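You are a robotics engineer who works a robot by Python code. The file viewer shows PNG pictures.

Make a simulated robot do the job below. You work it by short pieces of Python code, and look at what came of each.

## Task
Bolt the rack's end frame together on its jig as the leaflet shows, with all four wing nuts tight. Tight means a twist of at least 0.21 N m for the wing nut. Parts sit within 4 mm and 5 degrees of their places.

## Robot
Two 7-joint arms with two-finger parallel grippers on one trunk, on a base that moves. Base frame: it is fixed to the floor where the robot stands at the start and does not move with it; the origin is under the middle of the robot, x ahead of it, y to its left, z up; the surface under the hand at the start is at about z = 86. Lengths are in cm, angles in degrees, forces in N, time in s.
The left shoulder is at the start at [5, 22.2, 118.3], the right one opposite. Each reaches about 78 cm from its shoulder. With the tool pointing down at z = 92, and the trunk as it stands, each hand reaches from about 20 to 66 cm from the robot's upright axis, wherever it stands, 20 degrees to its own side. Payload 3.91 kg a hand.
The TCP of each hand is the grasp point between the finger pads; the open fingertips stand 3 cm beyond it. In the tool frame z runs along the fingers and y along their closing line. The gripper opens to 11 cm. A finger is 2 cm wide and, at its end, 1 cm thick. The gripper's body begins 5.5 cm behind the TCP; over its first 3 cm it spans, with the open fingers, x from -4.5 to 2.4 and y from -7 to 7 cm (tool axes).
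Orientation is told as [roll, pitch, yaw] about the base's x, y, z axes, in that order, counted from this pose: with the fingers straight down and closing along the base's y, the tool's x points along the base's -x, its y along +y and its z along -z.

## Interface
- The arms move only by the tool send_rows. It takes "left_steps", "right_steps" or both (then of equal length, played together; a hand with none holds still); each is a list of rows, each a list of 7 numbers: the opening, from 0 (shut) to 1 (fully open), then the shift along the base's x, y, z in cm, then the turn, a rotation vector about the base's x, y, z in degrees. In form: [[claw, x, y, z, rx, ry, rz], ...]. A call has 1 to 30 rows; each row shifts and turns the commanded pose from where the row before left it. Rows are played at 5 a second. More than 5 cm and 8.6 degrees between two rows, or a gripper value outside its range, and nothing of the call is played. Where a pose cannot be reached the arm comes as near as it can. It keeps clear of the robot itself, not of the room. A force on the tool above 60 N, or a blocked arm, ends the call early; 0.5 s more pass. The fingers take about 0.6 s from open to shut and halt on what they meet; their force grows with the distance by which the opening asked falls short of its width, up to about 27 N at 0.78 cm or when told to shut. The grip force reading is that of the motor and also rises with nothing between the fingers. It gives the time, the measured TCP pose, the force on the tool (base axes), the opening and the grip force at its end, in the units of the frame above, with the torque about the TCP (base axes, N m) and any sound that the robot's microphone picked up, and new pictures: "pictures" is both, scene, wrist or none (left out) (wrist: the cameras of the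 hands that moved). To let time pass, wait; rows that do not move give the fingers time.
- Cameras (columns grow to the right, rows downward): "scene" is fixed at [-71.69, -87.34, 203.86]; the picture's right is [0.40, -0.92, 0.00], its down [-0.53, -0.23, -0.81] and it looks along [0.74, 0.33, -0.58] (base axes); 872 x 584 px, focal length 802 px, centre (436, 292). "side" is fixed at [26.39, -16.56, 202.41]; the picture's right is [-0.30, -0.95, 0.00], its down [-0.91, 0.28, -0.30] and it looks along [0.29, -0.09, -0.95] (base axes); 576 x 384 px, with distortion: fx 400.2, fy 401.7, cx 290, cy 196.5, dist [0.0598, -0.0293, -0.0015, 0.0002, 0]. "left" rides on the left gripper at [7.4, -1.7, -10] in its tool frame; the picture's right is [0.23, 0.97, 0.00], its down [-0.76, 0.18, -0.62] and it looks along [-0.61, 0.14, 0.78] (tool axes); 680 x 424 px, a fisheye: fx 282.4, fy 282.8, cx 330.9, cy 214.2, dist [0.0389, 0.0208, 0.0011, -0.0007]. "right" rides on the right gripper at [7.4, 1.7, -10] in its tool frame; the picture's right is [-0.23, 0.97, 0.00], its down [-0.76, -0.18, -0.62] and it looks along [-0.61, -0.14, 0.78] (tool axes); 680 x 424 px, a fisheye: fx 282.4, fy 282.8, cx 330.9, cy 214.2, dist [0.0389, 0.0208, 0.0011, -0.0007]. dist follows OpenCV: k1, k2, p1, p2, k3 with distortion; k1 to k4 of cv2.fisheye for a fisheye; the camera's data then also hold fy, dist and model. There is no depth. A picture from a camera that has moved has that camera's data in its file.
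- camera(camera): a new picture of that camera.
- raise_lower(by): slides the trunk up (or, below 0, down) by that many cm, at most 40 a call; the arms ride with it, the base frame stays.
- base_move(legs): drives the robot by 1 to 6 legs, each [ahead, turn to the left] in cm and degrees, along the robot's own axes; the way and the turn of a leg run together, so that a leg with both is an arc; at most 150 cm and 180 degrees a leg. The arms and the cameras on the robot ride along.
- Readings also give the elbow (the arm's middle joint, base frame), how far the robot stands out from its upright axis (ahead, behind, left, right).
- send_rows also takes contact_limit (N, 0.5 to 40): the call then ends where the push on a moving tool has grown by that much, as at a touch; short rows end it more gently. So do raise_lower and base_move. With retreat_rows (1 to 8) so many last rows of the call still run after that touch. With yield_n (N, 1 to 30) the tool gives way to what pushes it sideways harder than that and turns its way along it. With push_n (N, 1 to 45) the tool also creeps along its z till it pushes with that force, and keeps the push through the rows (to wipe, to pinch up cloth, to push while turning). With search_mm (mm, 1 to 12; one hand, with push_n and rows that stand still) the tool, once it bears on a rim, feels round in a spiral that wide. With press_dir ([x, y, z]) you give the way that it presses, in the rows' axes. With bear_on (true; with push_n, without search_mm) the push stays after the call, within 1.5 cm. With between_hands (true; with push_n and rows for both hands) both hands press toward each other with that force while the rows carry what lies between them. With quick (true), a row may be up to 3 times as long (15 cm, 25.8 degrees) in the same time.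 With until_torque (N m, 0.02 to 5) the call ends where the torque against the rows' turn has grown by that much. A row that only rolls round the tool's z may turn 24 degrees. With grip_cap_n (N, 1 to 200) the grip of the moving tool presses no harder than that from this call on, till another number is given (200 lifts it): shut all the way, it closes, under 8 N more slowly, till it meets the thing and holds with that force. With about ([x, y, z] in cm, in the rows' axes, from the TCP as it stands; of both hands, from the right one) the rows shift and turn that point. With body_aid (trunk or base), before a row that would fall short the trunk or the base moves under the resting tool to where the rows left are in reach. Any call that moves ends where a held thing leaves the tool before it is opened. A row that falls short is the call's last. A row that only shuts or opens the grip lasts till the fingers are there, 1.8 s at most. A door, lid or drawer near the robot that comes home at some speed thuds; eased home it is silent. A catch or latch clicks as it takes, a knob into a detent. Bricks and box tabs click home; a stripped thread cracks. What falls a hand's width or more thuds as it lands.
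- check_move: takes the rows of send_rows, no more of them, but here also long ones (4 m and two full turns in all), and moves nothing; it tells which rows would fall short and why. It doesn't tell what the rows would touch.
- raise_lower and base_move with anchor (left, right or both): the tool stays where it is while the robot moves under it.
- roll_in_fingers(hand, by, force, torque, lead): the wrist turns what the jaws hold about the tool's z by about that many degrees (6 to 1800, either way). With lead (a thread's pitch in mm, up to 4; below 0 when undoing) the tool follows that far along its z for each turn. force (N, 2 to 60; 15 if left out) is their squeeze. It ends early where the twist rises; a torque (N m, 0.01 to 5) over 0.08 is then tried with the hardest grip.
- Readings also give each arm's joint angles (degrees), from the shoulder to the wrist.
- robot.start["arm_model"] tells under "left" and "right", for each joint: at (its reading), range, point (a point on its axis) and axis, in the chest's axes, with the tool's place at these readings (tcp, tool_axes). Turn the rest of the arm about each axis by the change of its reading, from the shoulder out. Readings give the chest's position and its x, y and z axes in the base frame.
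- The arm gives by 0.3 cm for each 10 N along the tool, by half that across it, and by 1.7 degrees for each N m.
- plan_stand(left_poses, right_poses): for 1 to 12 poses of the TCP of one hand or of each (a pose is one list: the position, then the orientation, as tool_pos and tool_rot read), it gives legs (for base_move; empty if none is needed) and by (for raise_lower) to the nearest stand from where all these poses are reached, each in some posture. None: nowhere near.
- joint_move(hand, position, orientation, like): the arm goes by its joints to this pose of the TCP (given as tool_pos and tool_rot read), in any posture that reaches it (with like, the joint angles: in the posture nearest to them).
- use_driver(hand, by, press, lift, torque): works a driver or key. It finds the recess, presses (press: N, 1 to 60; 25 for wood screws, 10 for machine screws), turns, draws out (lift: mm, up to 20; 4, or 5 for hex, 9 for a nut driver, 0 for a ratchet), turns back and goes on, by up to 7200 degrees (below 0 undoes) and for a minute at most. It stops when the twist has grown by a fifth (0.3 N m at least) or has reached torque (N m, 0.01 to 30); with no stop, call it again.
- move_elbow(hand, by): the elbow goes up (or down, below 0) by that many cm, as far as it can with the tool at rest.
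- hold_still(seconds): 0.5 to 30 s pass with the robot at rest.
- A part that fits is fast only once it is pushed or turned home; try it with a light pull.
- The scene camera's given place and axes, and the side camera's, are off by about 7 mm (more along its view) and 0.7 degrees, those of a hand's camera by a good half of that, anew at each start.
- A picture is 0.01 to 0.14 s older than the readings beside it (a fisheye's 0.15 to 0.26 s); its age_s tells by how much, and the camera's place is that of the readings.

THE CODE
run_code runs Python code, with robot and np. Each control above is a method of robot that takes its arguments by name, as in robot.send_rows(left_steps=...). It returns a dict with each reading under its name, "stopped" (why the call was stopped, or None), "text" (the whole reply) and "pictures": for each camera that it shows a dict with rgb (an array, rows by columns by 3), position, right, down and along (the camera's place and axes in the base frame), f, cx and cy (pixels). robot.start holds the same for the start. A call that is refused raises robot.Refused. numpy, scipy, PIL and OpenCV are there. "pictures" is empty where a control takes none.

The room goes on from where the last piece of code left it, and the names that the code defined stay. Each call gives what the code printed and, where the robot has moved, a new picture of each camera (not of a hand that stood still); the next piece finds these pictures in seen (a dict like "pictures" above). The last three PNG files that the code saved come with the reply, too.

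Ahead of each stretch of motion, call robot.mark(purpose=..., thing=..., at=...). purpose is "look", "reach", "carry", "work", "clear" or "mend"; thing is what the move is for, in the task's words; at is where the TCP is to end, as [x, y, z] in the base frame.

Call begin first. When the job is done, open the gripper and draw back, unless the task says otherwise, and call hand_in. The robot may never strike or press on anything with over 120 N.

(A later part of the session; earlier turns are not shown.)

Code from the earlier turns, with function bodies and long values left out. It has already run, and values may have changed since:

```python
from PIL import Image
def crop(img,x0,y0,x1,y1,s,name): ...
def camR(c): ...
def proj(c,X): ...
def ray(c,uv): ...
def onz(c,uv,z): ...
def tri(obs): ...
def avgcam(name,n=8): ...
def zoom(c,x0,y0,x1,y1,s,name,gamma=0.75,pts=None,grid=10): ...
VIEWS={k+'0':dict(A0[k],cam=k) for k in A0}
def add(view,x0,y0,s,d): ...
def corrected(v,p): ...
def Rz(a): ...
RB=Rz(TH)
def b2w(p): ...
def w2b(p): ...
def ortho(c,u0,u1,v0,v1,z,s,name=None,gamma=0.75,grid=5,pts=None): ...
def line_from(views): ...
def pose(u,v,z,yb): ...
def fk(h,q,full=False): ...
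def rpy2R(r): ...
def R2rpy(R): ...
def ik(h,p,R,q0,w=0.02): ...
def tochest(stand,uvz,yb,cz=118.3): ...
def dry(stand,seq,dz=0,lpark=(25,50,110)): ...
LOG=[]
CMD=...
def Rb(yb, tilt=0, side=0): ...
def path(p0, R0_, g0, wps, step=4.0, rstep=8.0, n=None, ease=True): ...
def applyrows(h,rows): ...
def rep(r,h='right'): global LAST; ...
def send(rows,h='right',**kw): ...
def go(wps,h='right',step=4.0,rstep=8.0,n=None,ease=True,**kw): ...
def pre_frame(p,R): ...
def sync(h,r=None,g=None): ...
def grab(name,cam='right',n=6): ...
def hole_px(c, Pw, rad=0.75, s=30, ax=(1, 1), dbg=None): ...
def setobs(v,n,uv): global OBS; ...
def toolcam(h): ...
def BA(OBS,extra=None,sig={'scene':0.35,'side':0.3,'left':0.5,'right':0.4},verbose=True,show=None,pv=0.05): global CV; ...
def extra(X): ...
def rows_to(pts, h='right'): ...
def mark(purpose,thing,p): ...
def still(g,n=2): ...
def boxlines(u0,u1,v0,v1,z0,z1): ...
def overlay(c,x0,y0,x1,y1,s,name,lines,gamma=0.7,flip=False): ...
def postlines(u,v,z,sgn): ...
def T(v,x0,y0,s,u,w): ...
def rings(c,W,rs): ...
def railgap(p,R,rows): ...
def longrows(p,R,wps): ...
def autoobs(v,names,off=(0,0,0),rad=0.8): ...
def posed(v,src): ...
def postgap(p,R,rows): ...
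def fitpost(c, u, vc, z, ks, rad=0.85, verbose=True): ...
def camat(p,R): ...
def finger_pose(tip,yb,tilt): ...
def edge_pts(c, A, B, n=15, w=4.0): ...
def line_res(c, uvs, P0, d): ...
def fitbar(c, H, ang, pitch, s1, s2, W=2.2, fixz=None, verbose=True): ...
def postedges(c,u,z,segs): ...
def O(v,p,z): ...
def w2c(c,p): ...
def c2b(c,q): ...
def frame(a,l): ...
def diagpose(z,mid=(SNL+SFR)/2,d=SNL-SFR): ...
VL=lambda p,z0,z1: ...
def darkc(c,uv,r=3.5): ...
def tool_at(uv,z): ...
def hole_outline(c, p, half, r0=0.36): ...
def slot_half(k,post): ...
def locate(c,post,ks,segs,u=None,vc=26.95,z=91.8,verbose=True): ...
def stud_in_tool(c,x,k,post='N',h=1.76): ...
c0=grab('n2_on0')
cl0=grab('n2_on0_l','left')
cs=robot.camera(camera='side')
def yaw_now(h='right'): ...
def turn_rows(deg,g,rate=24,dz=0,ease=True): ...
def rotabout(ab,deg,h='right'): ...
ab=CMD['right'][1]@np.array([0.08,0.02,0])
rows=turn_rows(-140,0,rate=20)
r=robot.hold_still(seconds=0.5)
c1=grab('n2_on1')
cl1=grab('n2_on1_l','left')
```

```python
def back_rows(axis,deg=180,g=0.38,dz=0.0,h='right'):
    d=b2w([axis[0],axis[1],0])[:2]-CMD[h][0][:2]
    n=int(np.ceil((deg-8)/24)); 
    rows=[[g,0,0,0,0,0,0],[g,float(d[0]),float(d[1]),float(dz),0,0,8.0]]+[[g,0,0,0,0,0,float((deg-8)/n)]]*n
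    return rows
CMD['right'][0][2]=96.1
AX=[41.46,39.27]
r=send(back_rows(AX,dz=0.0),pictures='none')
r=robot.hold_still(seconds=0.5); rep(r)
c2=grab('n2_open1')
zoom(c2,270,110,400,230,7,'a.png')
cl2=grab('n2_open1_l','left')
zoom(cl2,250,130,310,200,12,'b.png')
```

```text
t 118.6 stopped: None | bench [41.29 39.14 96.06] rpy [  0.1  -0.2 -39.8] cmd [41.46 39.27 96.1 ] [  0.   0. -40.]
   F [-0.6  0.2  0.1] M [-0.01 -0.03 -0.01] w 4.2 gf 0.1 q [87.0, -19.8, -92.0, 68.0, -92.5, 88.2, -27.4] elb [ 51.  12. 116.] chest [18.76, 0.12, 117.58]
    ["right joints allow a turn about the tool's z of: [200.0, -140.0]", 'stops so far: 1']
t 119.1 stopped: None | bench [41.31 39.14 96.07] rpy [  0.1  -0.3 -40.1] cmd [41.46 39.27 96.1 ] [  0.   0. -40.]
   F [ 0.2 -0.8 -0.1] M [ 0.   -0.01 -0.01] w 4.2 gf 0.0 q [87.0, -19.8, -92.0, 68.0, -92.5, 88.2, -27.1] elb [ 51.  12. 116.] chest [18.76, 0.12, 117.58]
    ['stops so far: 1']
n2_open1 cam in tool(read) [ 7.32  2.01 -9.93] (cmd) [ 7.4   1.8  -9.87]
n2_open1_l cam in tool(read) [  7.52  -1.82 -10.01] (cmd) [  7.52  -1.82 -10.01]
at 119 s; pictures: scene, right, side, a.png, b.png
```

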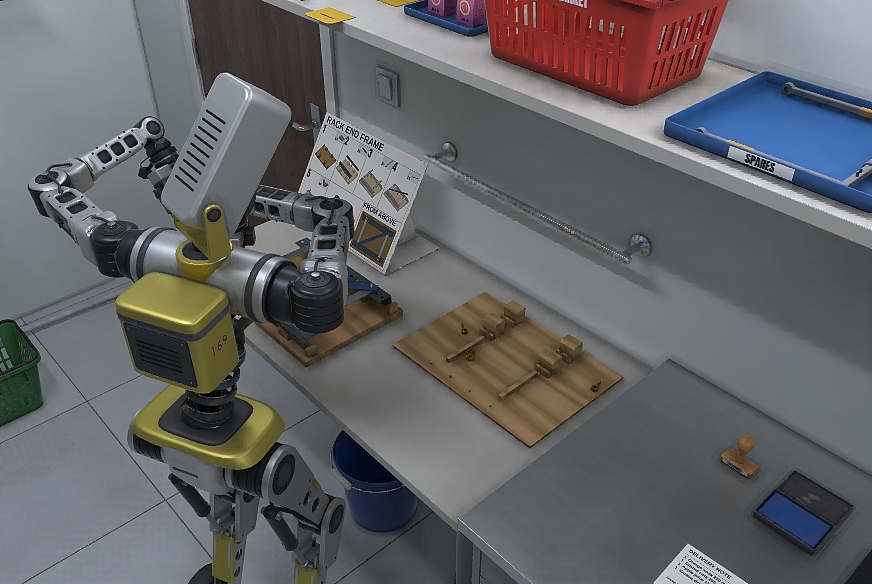

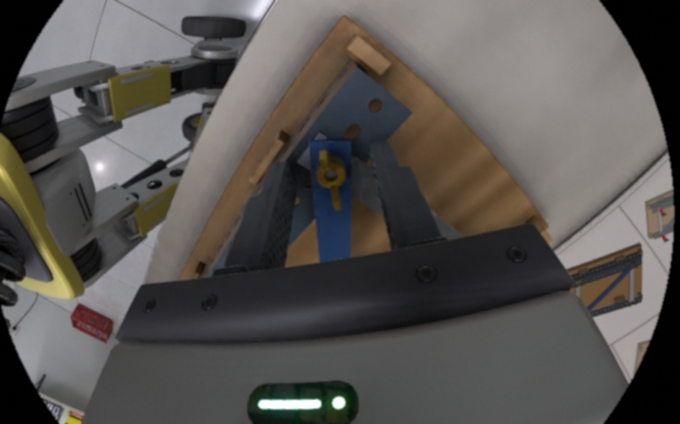

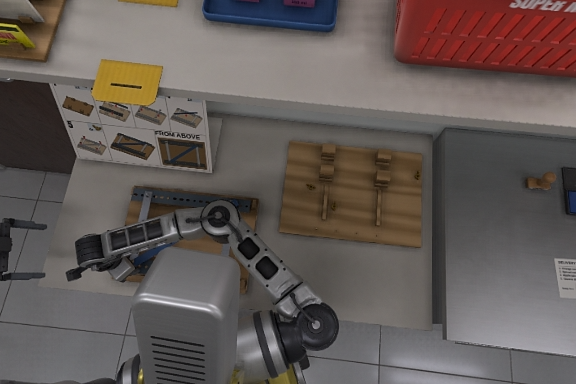

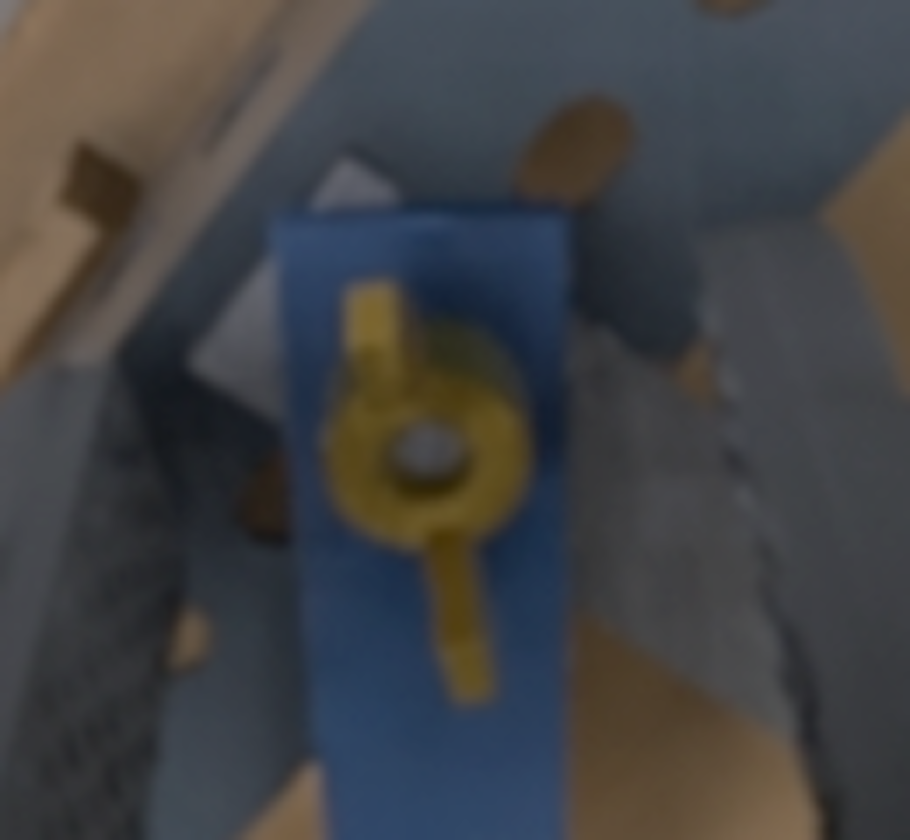

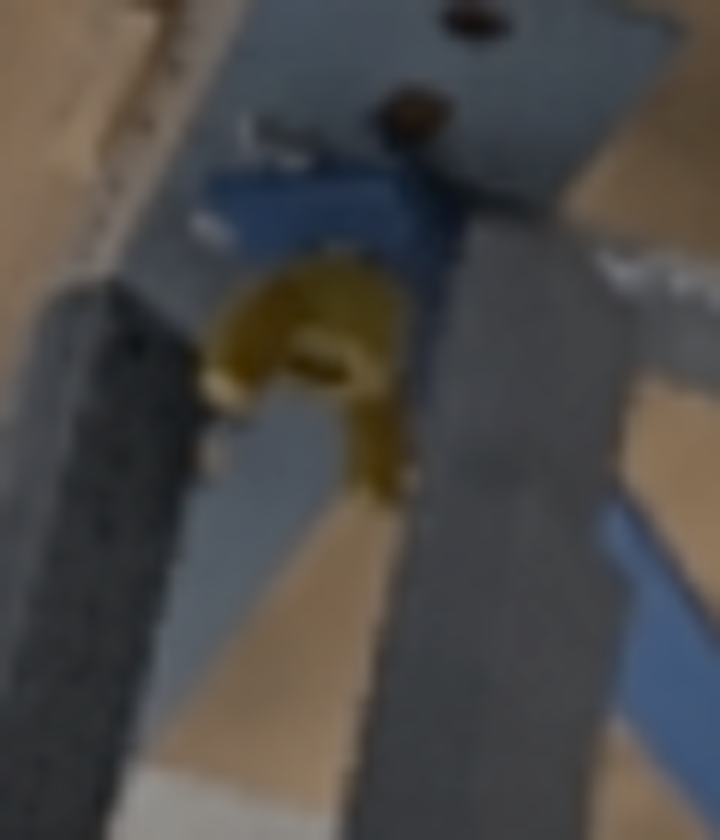

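```python
print(tool_at((331.3,175.3),2.28), tool_at((330.3,171.7),2.42))
r=send([[0,0,0,0,0,0,0]],pictures='none')
r=send(turn_rows(-180,0,rate=24),push_n=5,until_torque=0.15,pictures='none')
r=send(back_rows(AX,dz=0.0),pictures='none')
r=robot.hold_still(seconds=0.5); rep(r)
c3=grab('n2_open2')
zoom(c3,270,110,400,230,7,'a.png')
cl3=grab('n2_open2_l','left')
zoom(cl3,250,130,310,200,12,'b.png')
```

```text
[-0.00310991  0.00705767  2.28      ] [ 0.13357111 -0.01313582  2.42      ]
t 119.6 stopped: None | bench [41.31 39.15 96.07] rpy [  0.1  -0.3 -40.1] cmd [41.46 39.27 96.1 ] [  0.   0. -40.]
   F [ 0.2  0.3 -0.2] M [-0.02  0.01  0.  ] w 1.41 gf 26.9 q [87.0, -19.8, -91.9, 68.0, -92.5, 88.3, -27.1] elb [ 51.  12. 116.] chest [18.76, 0.12, 117.58]
    ["right joints allow a turn about the tool's z of: [200.0, -140.0]", 'stops so far: 1']
t 122.0 stopped: None | bench [41.31 39.15 96.01] rpy [  0.    0.2 140. ] cmd [41.46 39.27 96.1 ] [  0.   0. 140.]
   F [ 1.  -0.1  5.8] M [-0.03  0.03  0.05] w 1.41 gf 27.3 q [85.9, -19.8, -90.9, 68.0, -94.0, 89.1, 152.6] elb [ 51.  12. 116.] chest [18.74, 0.1, 117.58]
    ["right joints allow a turn about the tool's z of: [20.0, -320.0]", 'stops so far: 1']
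t 125.0 stopped: None | bench [41.42 39.16 95.71] rpy [ -0.   -0.2 -39.9] cmd [41.46 39.27 96.1 ] [  0.   0. -40.]
   F [-0.3 -0.1  0.7] M [-0.02 -0.02 -0.02] w 4.21 gf 0.1 q [87.9, -19.9, -93.5, 67.9, -91.0, 86.9, -27.3] elb [ 50.  12. 117.] chest [18.76, 0.12, 117.58]
    ["right joints allow a turn about the tool's z of: [200.0, -140.0]", 'stops so far: 1']
t 125.5 stopped: None | bench [41.44 39.16 95.72] rpy [ -0.   -0.3 -40.2] cmd [41.46 39.27 96.1 ] [  0.   0. -40.]
   F [-0.3  0.3 -0.2] M [-0.02  0.    0.03] w 4.21 gf 0.1 q [87.9, -19.9, -93.5, 67.9, -91.0, 86.9, -27.1] elb [ 50.  12. 117.] chest [18.76, 0.12, 117.58]
    ['stops so far: 1']
n2_open2 cam in tool(read) [  7.52   1.9  -10.06] (cmd) [ 7.51  1.82 -9.64]
n2_open2_l cam in tool(read) [  7.52  -1.82 -10.01] (cmd) [  7.52  -1.82 -10.01]
at 126 s; pictures: scene, side, a.png, b.png
```

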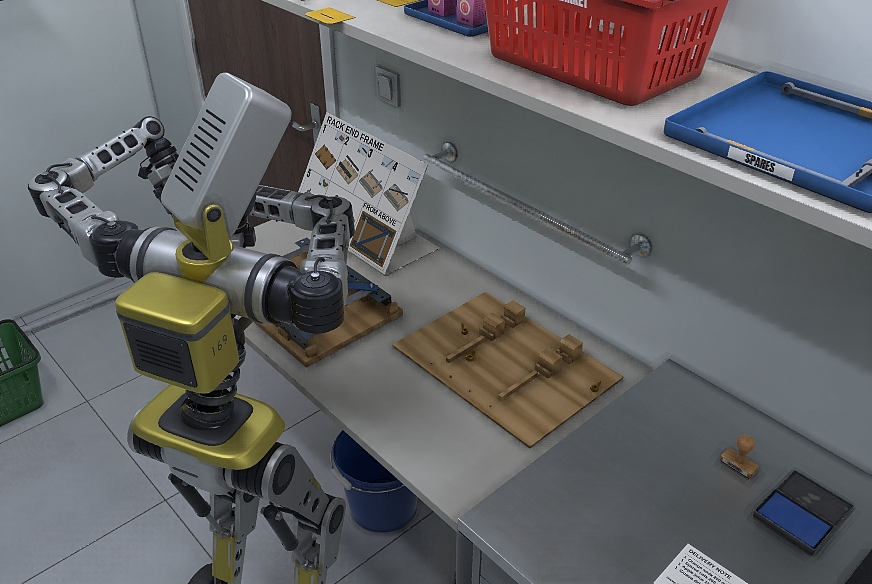

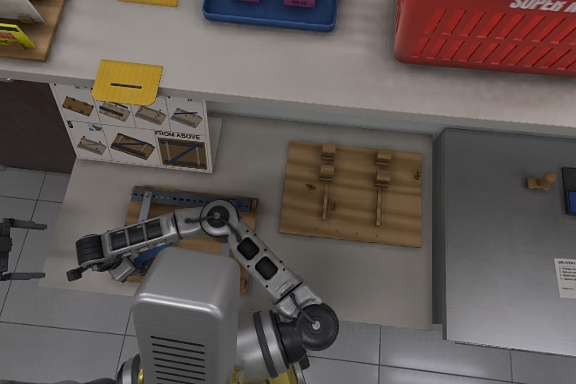

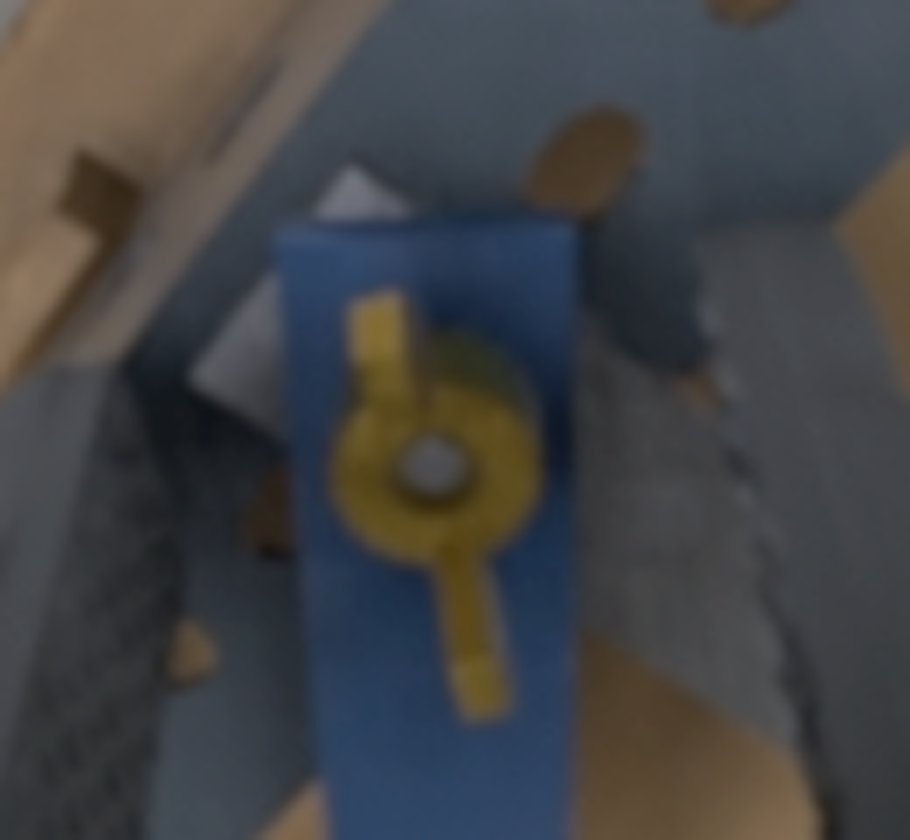

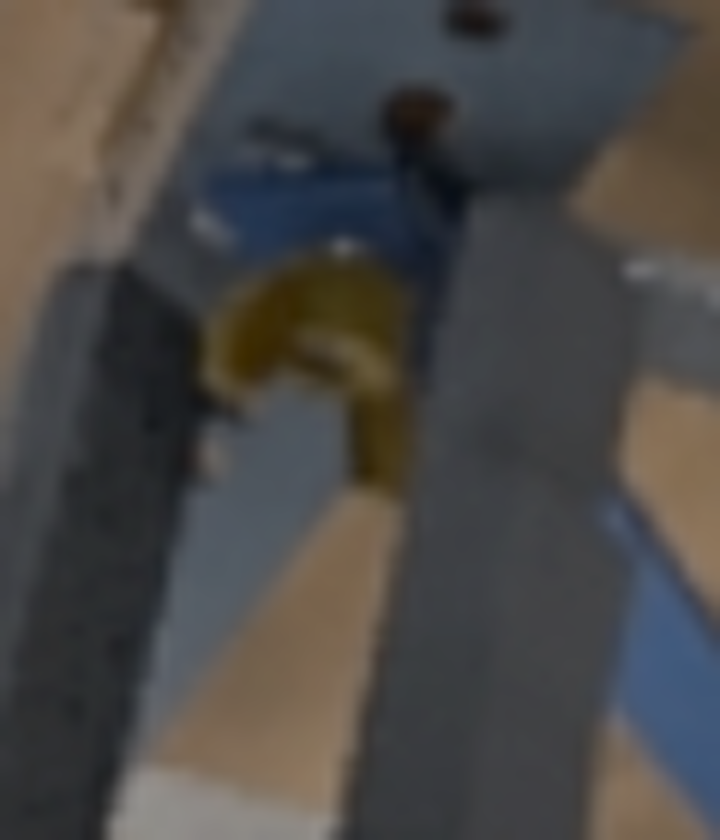

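```python
CMD['right'][0][2]=95.75
def brief(r,h='right'):
    global LAST
    LAST=r; LOG.append({k:v for k,v in r.items() if k!='pictures'})
    e=R2rpy(RB.T@rpy2R(r[h+'_tool_rot']))
    print('t',r['t'],r['stopped'],np.round(w2b(np.array(r[h+'_tool_pos'])),2),np.round(e,1),'F',np.round(w2b(r[h+'_wrist_force']),1),'M',np.round(w2b(r[h+'_moment']),2),'w',r[h+'_grip_width'],'j7',r[h+'_joint angles'][6],'snd',[l for l in r['text'].split('\n') if 'sound' in l.lower() or 'heard' in l.lower()])
def snd(rows,**kw):
    r=robot.send_rows(right_steps=rows,pictures='none',**kw); applyrows('right',rows); brief(r); return r
def strokes(n,axis,zgrip,lead=0.06,tq=0.12,rate=24,last_back=True):
    for i in range(n):
        r=snd([[0,0,0,0,0,0,0]]+turn_rows(-180,0,rate=rate,dz=-lead),until_torque=tq)
        if r['stopped']: return r
        if np.hypot(*r['right_wrist_force'][:2])>8 or abs(r['right_wrist_force'][2])>10: print('force high'); return r
        if i<n-1 or last_back:
            r=snd(back_rows(axis,dz=zgrip-CMD['right'][0][2]))
            if r['stopped']: return r
    return r
r=strokes(3,AX,95.72)
r=robot.hold_still(seconds=0.5); rep(r)
c4=grab('n2_open3')
zoom(c4,270,110,400,230,7,'a.png')
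cl4=grab('n2_open3_l','left')
zoom(cl4,250,130,310,200,12,'b.png')
```

```text
t 128.1 None [41.44 39.17 95.67] [ -0.1  -0.3 140. ] F [-1.2  0.2 -0.3] M [ 0.   -0.01  0.03] w 1.38 j7 152.6 snd []
t 130.8 None [41.42 39.15 95.68] [ -0.   -0.2 -39.8] F [-0.4  0.9 -0.6] M [0.02 0.04 0.03] w 4.16 j7 -27.5 snd []
t 133.4 None [41.46 39.28 95.56] [ -0.1   0.1 140. ] F [-0.9  0.4  0.1] M [0.03 0.03 0.03] w 1.41 j7 152.7 snd []
t 136.1 None [41.44 39.26 95.77] [  0.   -0.1 -39.6] F [ 0.  -0.1  0.3] M [-0.    0.01 -0.02] w 4.2 j7 -27.6 snd []
t 138.6 None [41.51 39.21 95.61] [  0.1   0.1 139.8] F [ 0.1 -1.8  2.9] M [-0.02  0.02  0.05] w 1.39 j7 152.8 snd []
t 141.2 None [41.47 39.29 95.67] [ -0.1  -0.3 -39.8] F [ 1.7 -0.4 -0.3] M [ 0.01 -0.05  0.02] w 4.19 j7 -27.4 snd []
t 141.7 stopped: None | bench [41.51 39.28 95.67] rpy [ -0.   -0.3 -40.2] cmd [41.46 39.27 95.72] [  0.   0. -40.]
   F [-0.1  0.2  0.9] M [ 0.03 -0.02 -0.03] w 4.19 gf 0.0 q [88.3, -19.9, -93.5, 67.8, -90.5, 86.9, -27.2] elb [ 51.  12. 116.] chest [18.75, 0.14, 117.39]
    ['stops so far: 1']
n2_open3 cam in tool(read) [  7.52   1.79 -10.1 ] (cmd) [  7.53   1.84 -10.01]
n2_open3_l cam in tool(read) [  7.52  -1.82 -10.01] (cmd) [  7.52  -1.82 -10.01]
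at 142 s; pictures: scene, side, a.png, b.png
```

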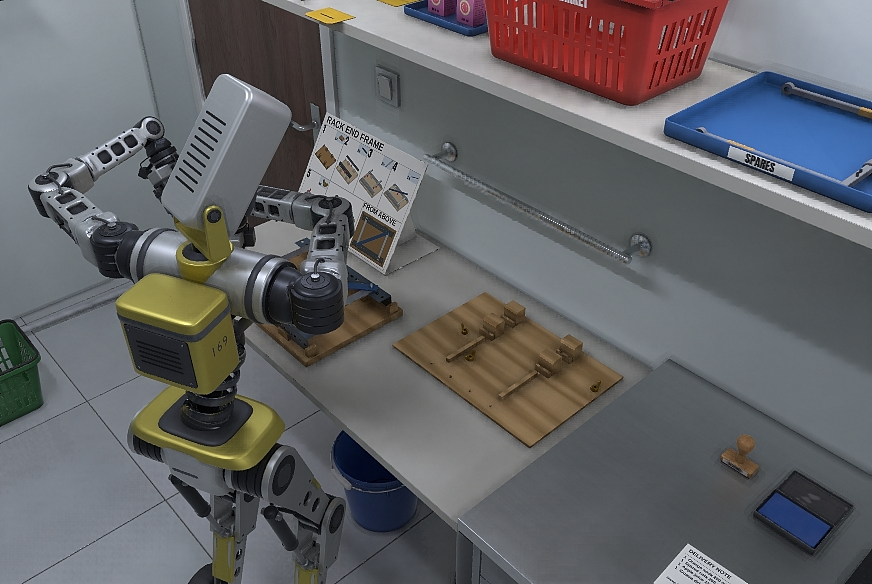

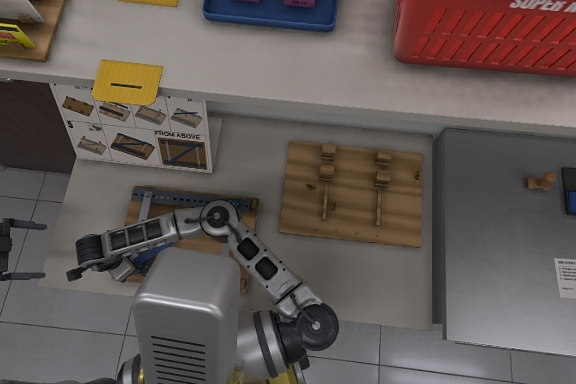

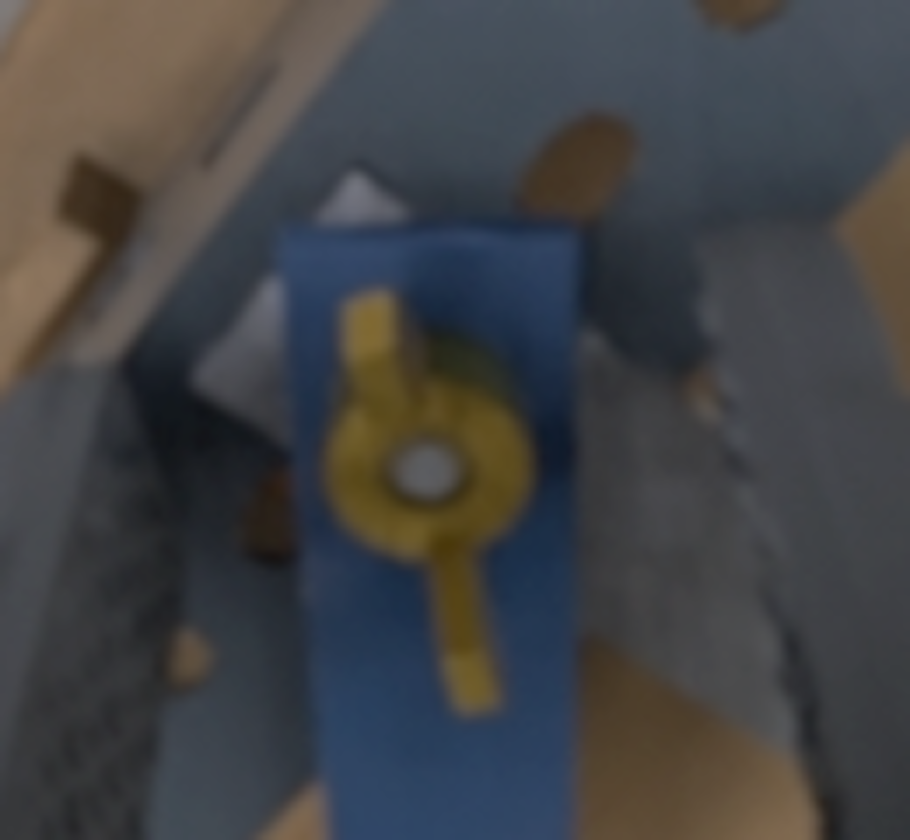

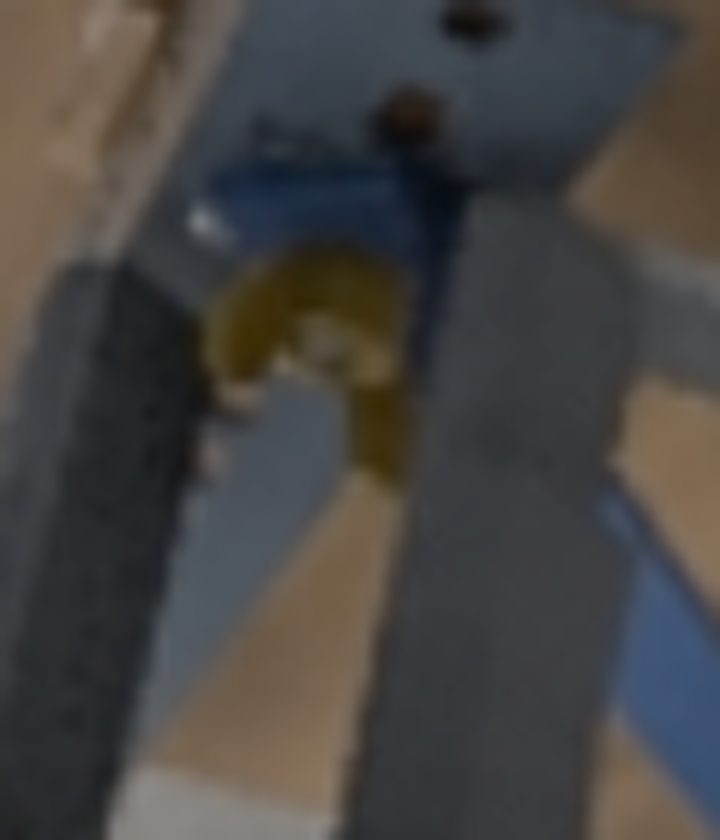

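```python
r=strokes(3,AX,95.70,lead=0.05,tq=0.1)
r=robot.hold_still(seconds=0.5); rep(r)
c5=grab('n2_open4')
zoom(c5,270,110,400,230,7,'a.png')
cl5=grab('n2_open4_l','left')
zoom(cl5,250,130,310,200,12,'b.png')
```

```text
t 144.2 None [41.47 39.27 95.73] [  0.1  -0.2 139.8] F [ 1.2 -0.   2.3] M [-0.05 -0.01  0.03] w 1.4 j7 152.8 snd []
t 146.9 None [41.45 39.31 95.72] [ -0.1   0.  -39.8] F [ 1.   0.8 -0.5] M [ 0.01  0.   -0.04] w 4.17 j7 -27.7 snd []
t 149.8 None [41.64 39.22 95.71] [ -0.2   0.2 139.8] F [ 2.1 -3.6  2.3] M [-0.05 -0.1   0.03] w 1.39 j7 152.6 snd []
t 152.9 None [41.54 39.34 95.74] [ -0.1   0.1 -40. ] F [ 0.2 -0.9 -0.5] M [ 0.   -0.01  0.02] w 4.18 j7 -27.7 snd []
t 155.7 stopped in row 8 (right hand): the torque grew by the amount asked; the commanded pose is now the measured one [41.66 39.19 95.73] [   0.1   -0.1 -154. ] F [-1.1 -0.9  0.4] M [-0.03  0.01 -0.04] w 1.32 j7 86.4 snd []
t 156.2 stopped: None | bench [41.66 39.19 95.73] rpy [   0.1   -0.1 -154. ] cmd [41.46 39.27 95.65] [  0.   0. 140.]
   F [-0.9 -1.2  0.1] M [-0.01  0.01  0.01] w 1.32 gf 27.2 q [86.2, -19.7, -92.5, 67.8, -92.8, 87.6, 86.4] elb [ 50.  12. 116.] chest [18.74, 0.3, 117.95]
    ['stops so far: 1']
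n2_open4 cam in tool(read) [  7.25   1.51 -10.01] (cmd) [  4.52  -6.1  -10.08]
n2_open4_l cam in tool(read) [  7.51  -1.82 -10.02] (cmd) [  7.51  -1.82 -10.02]
at 156 s; pictures: scene, right, side, a.png, b.png
```

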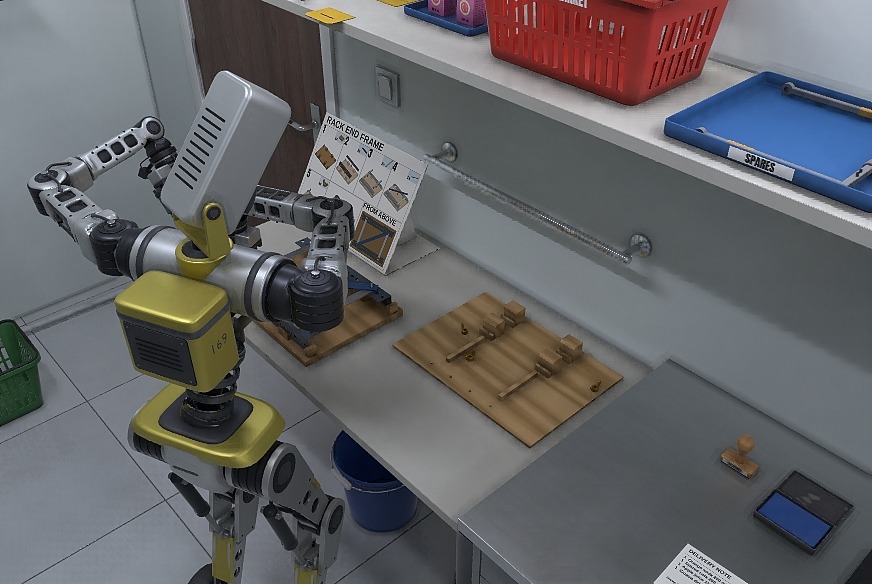

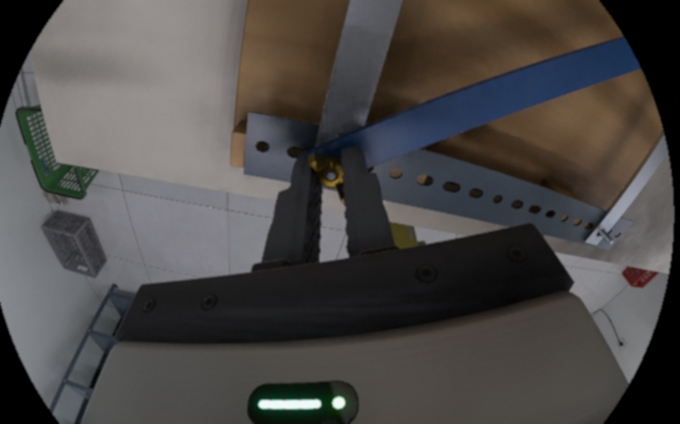

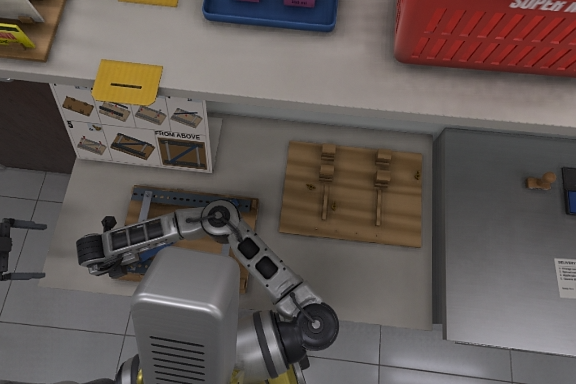

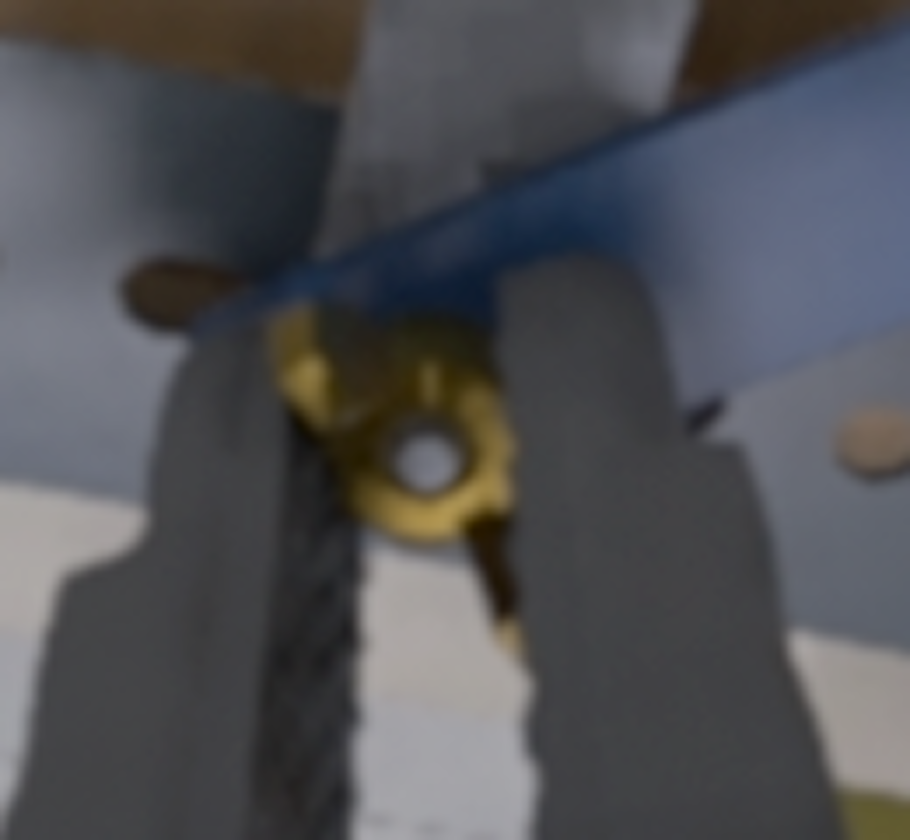

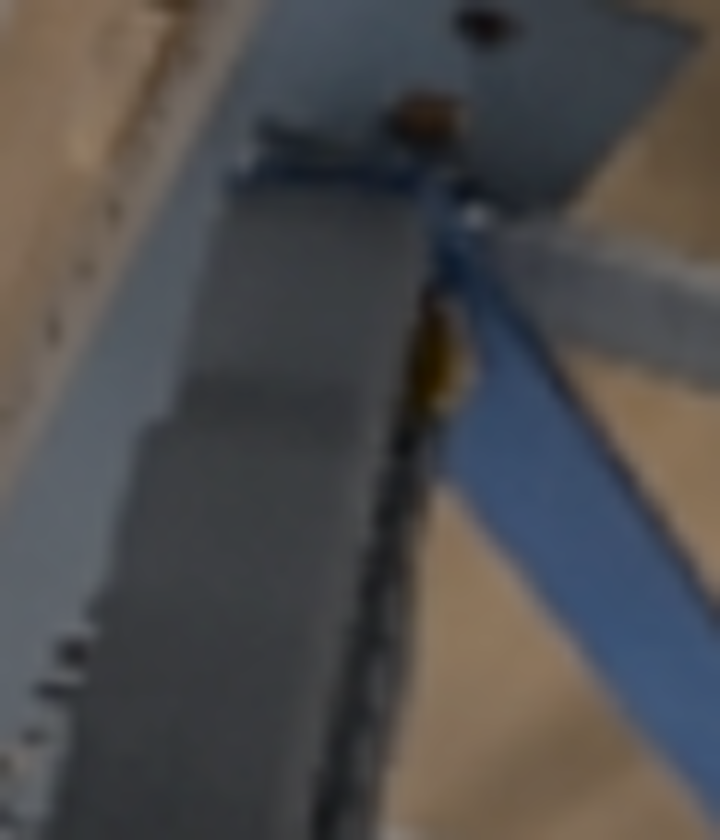

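```python
def resync(g=None,h='right'):
    CMD[h][0]=np.array(LAST[h+'_tool_pos'],float); CMD[h][1]=rpy2R(LAST[h+'_tool_rot'])
    if g is not None: CMD[h][2]=g
resync(0)
r=snd([[0,0,0,0,0,0,-2.0]]*30,until_torque=0.30)
print(r['text'])
resync(0)
r=robot.hold_still(seconds=0.5); rep(r)
c6=grab('n2_tight')
zoom(c6,270,110,400,230,7,'a.png')
```

```text
t 162.8 stopped in row 21 (right hand): the torque grew by the amount asked; the commanded pose is now the measured one [41.57 39.33 95.64] [ -0.1  -0.3 166.2] F [ 0.8 -0.6  0.5] M [0.01 0.02 0.07] w 1.33 j7 126.3 snd []
t: 162.8
left_tool_pos: [61.31, 37.27, 105.13]
left_tool_rot: [-0.1, -35.0, -98.5]
left_wrist_force: [-0.2, -0.4, -0.2]
left_moment: [-0.02, -0.01, 0.01]
left_grip_width: 11.01
left_grip_force: 0.0
left_joint angles: [89.9, 70.9, -84.8, 80.5, 124.2, -94.4, -87.3]
left_elbow: [34.32, 50.27, 118.06]
right_tool_pos: [53.85, 19.35, 95.64]
right_tool_rot: [-0.1, -0.3, 142.5]
right_wrist_force: [0.5, -0.9, 0.5]
right_moment: [0.02, 0.01, 0.07]
right_grip_width: 1.33
right_grip_force: 27.1
right_joint angles: [85.9, -19.5, -92.2, 67.9, -93.2, 87.6, 126.3]
right_elbow: [51.4, -9.71, 115.99]
right joints allow a turn about the tool's z of: [50.0, -290.0]
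trunk travel left (down, up): [-42.2, 6.1]
robot x, y, heading: [18.66, 0.26, 1.2]
stands out: [51.1, 29.3, 55.3, 29.3]
chest position: [18.75, 0.31, 117.95]
chest axes: [[0.9998, 0.0211, 0.0], [-0.0211, 0.9998, 0.0], [0.0, 0.0, 1.0]]
stops so far: 1
stopped in row 21 (right hand): the torque grew by the amount asked; the commanded pose is now the measured one
t 163.3 stopped: None | bench [41.57 39.33 95.64] rpy [ -0.1  -0.3 166.2] cmd [41.57 39.33 95.64] [ -0.1  -0.3 166.2]
   F [-0.1  0.1 -0.4] M [ 0.09 -0.03  0.12] w 1.33 gf 26.5 q [85.9, -19.5, -92.2, 67.9, -93.2, 87.6, 126.3] elb [ 51.  12. 116.] chest [18.75, 0.31, 117.95]
    ['stops so far: 1']
n2_tight cam in tool(read) [  7.39   1.68 -10.01] (cmd) [  7.39   1.67 -10.01]
at 163 s; pictures: scene, right, side, a.png
```

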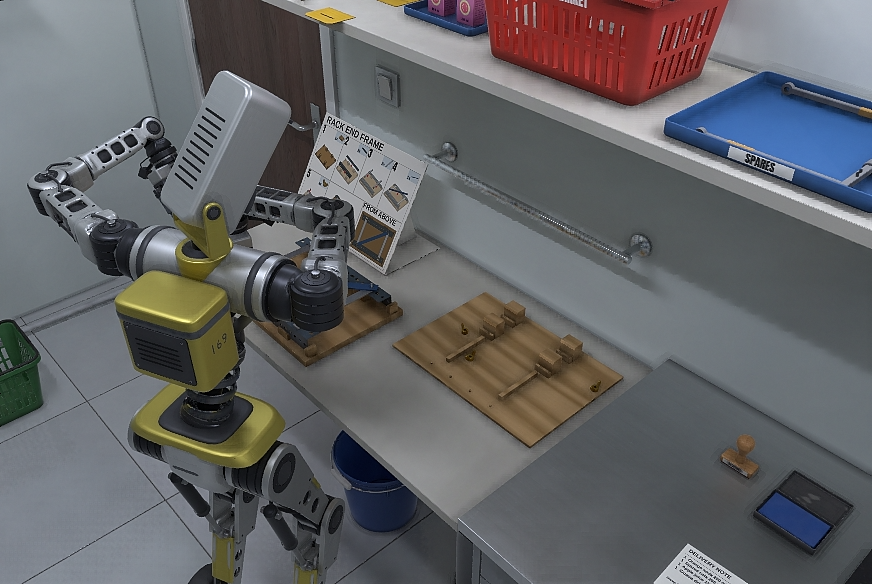

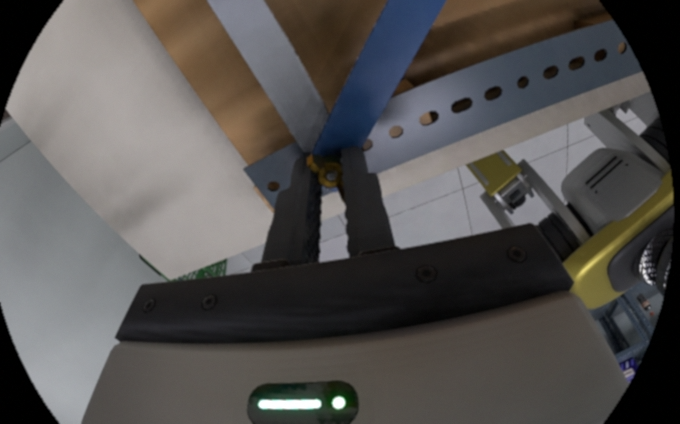

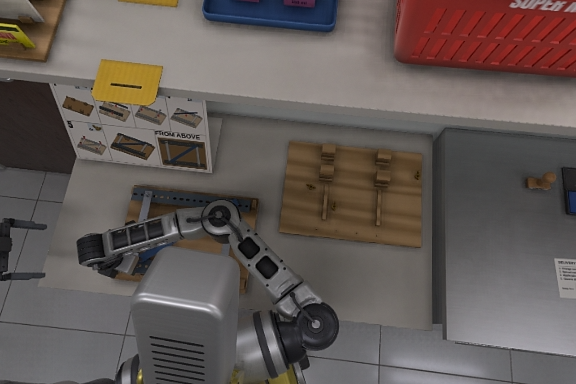

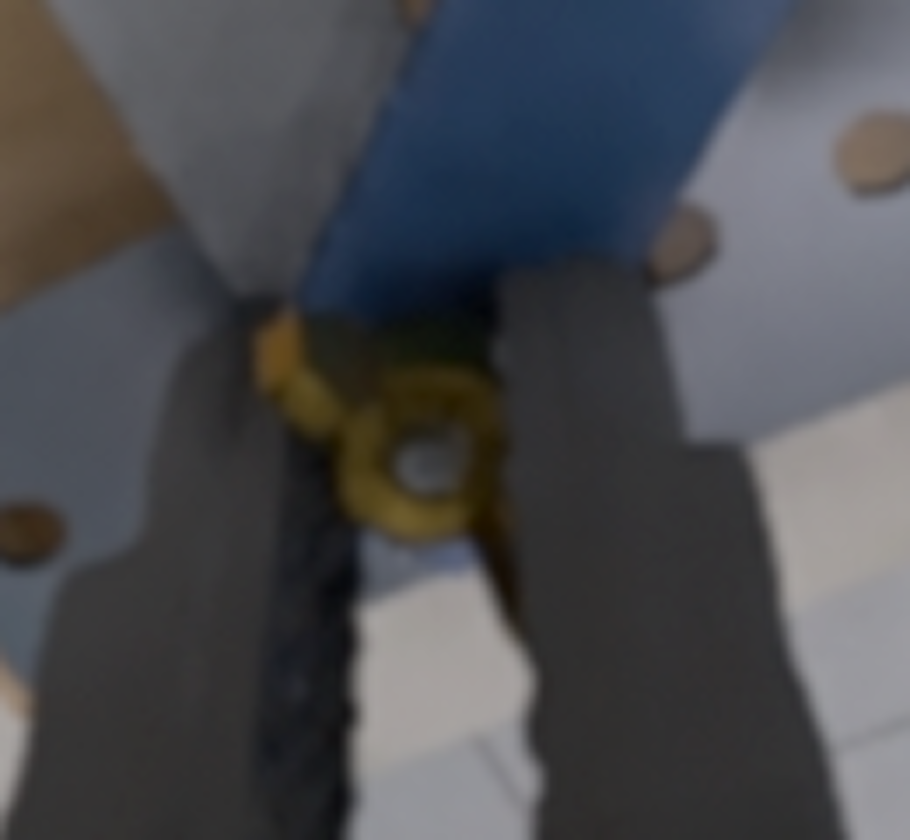

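```python
r=snd([[0,0,0,0,0,0,-1.5]]*2)
Ms=[r['right_moment'][2]]
for i in range(3):
    r=robot.hold_still(seconds=0.5); brief(r); Ms.append(r['right_moment'][2])
print(Ms,np.mean(Ms))
```

```text
t 163.9 None [41.57 39.33 95.64] [ -0.1  -0.3 163.6] F [ 0.3 -0.3 -0.8] M [0.05 0.03 0.28] w 1.33 j7 128.9 snd []
t 164.4 None [41.57 39.33 95.64] [ -0.1  -0.2 163.4] F [ 0.5 -0.3 -0.8] M [-0.04  0.09  0.17] w 1.33 j7 129.1 snd []
t 164.9 None [41.57 39.33 95.64] [ -0.1  -0.2 163.4] F [-0.  -0.2  0. ] M [-0.04  0.11  0.15] w 1.33 j7 129.2 snd []
t 165.4 None [41.57 39.33 95.64] [ -0.2  -0.2 163.4] F [ 0.7  0.7 -0.1] M [-0.03 -0.    0.13] w 1.33 j7 129.2 snd []
[0.28, 0.17, 0.15, 0.13] 0.18250000000000002
at 166 s; pictures: scene, side
```

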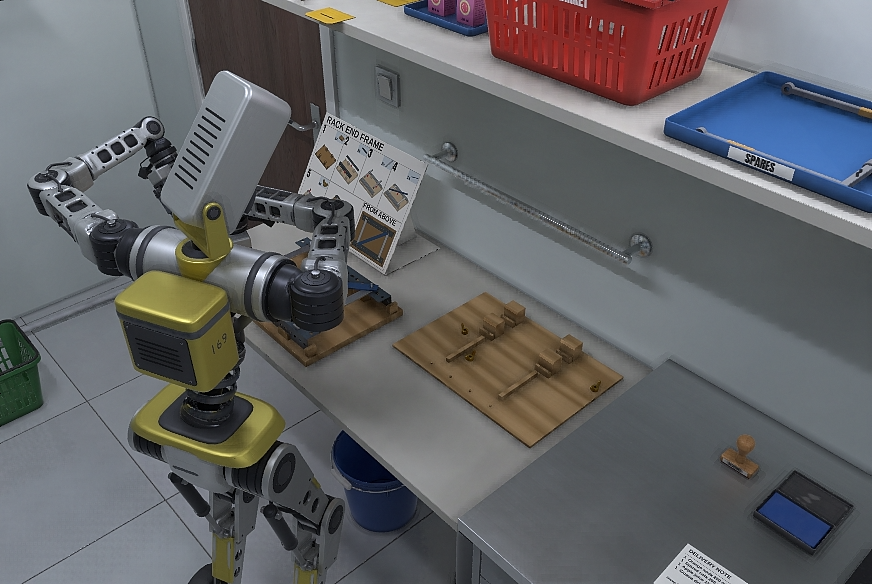

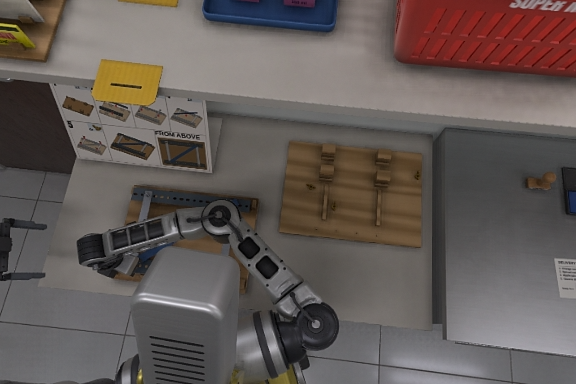

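```python
r=snd([[0,0,0,0,0,0,-2.0]]*12,until_torque=0.22)
resync(0) if r['stopped'] else None
print(r['text'].split('\n')[-3:])
c7=grab('n2_tight2')
zoom(c7,270,110,400,230,7,'a.png')
```

```text
t 169.0 stopped in row 10 (right hand): the torque grew by the amount asked; the commanded pose is now the measured one [41.59 39.33 95.64] [ -0.3  -0.2 148. ] F [ 0.5  0.3 -0.5] M [ 0.06 -0.07  0.03] w 1.33 j7 144.7 snd []
['chest axes: [[0.9998, 0.0211, 0.0], [-0.0211, 0.9998, 0.0], [0.0, 0.0, 1.0]]', 'stops so far: 1', 'stopped in row 10 (right hand): the torque grew by the amount asked; the commanded pose is now the measured one']
n2_tight2 cam in tool(read) [ 7.35  1.65 -9.98] (cmd) [ 7.35  1.65 -9.98]
at 169 s; pictures: scene, right, side, a.png
```

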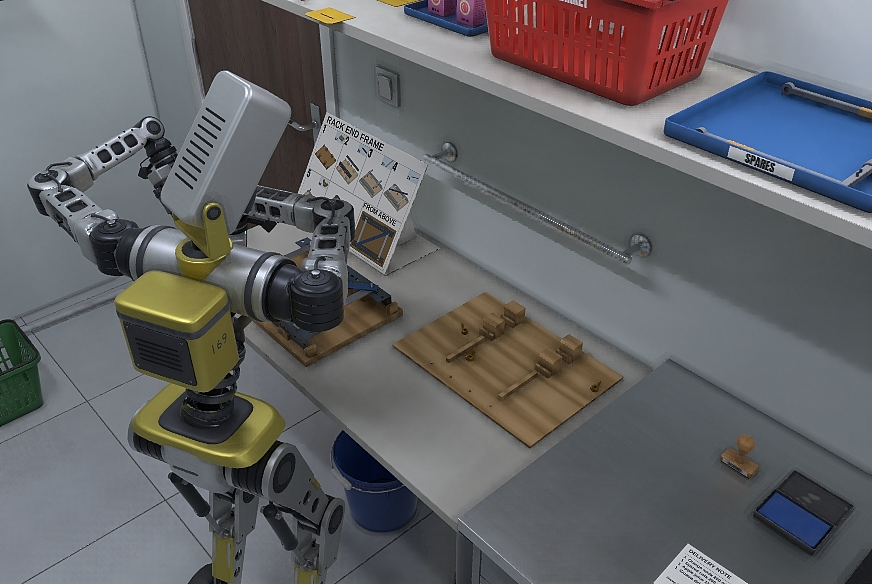

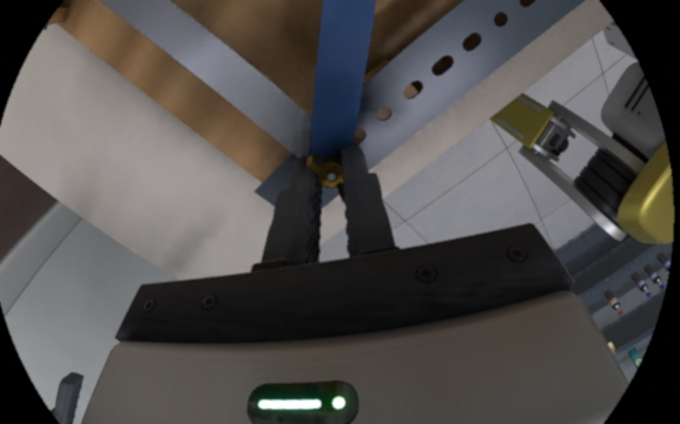

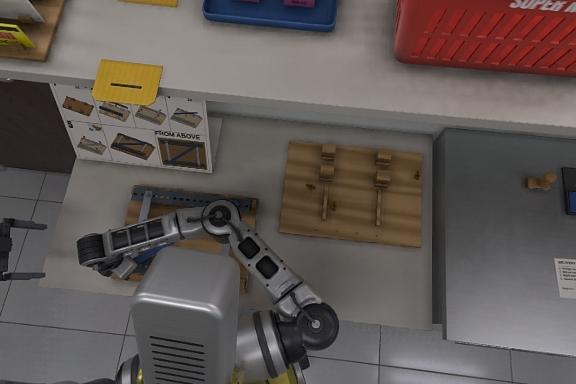

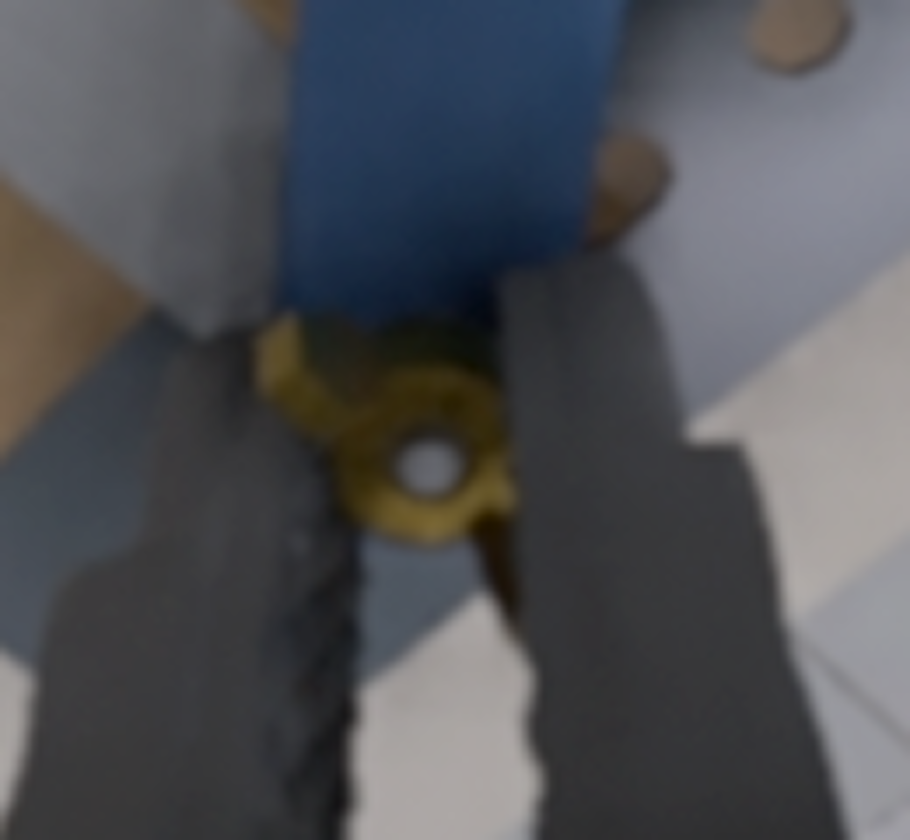

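```python
cs=grab('side_a','side')
ortho(cs,55,90,-46,2,87,22,'a.png')
csc=grab('scene_a','scene')
zoom(csc,385,280,635,455,5,'b.png')
print([k for k in VIEWS.keys()])
```

```text
['scene0', 'side0', 'left0', 'right0', 'scene1', 'side1', 'left1', 'right1', 'right2', 'right3', 'right4', 'left4', 'left5', 'scene5', 'right5', 'scene6', 'left6', 'right6', 'right7', 'scene7', 'left7', 'side7', 'right8', 'right9', 'left9', 'right10', 'left10', 'right11', 'left11', 'right12', 'right13', 'right14', 'left14', 'right15', 'left15', 'right16', 'left16', 'right17', 'left17', 'right18', 'right19', 'left19', 'right20', 'right21', 'left21', 'right22', 'left22', 'scene22', 'right23', 'right24', 'scene24', 'right25', 'left25', 'right26', 'left26', 'left27', 'right28', 'left28', 'right29', 'right30', 'right31', 'left31', 'right32', 'n2_on0', 'n2_on0_l', 'n2_on1', 'n2_on1_l', 'n2_open1', 'n2_open1_l', 'n2_open2', 'n2_open2_l', 'n2_open3', 'n2_open3_l', 'n2_open4', 'n2_open4_l', 'n2_tight', 'n2_tight2', 'side_a', 'scene_a']
at 169 s; pictures: a.png, b.png
```

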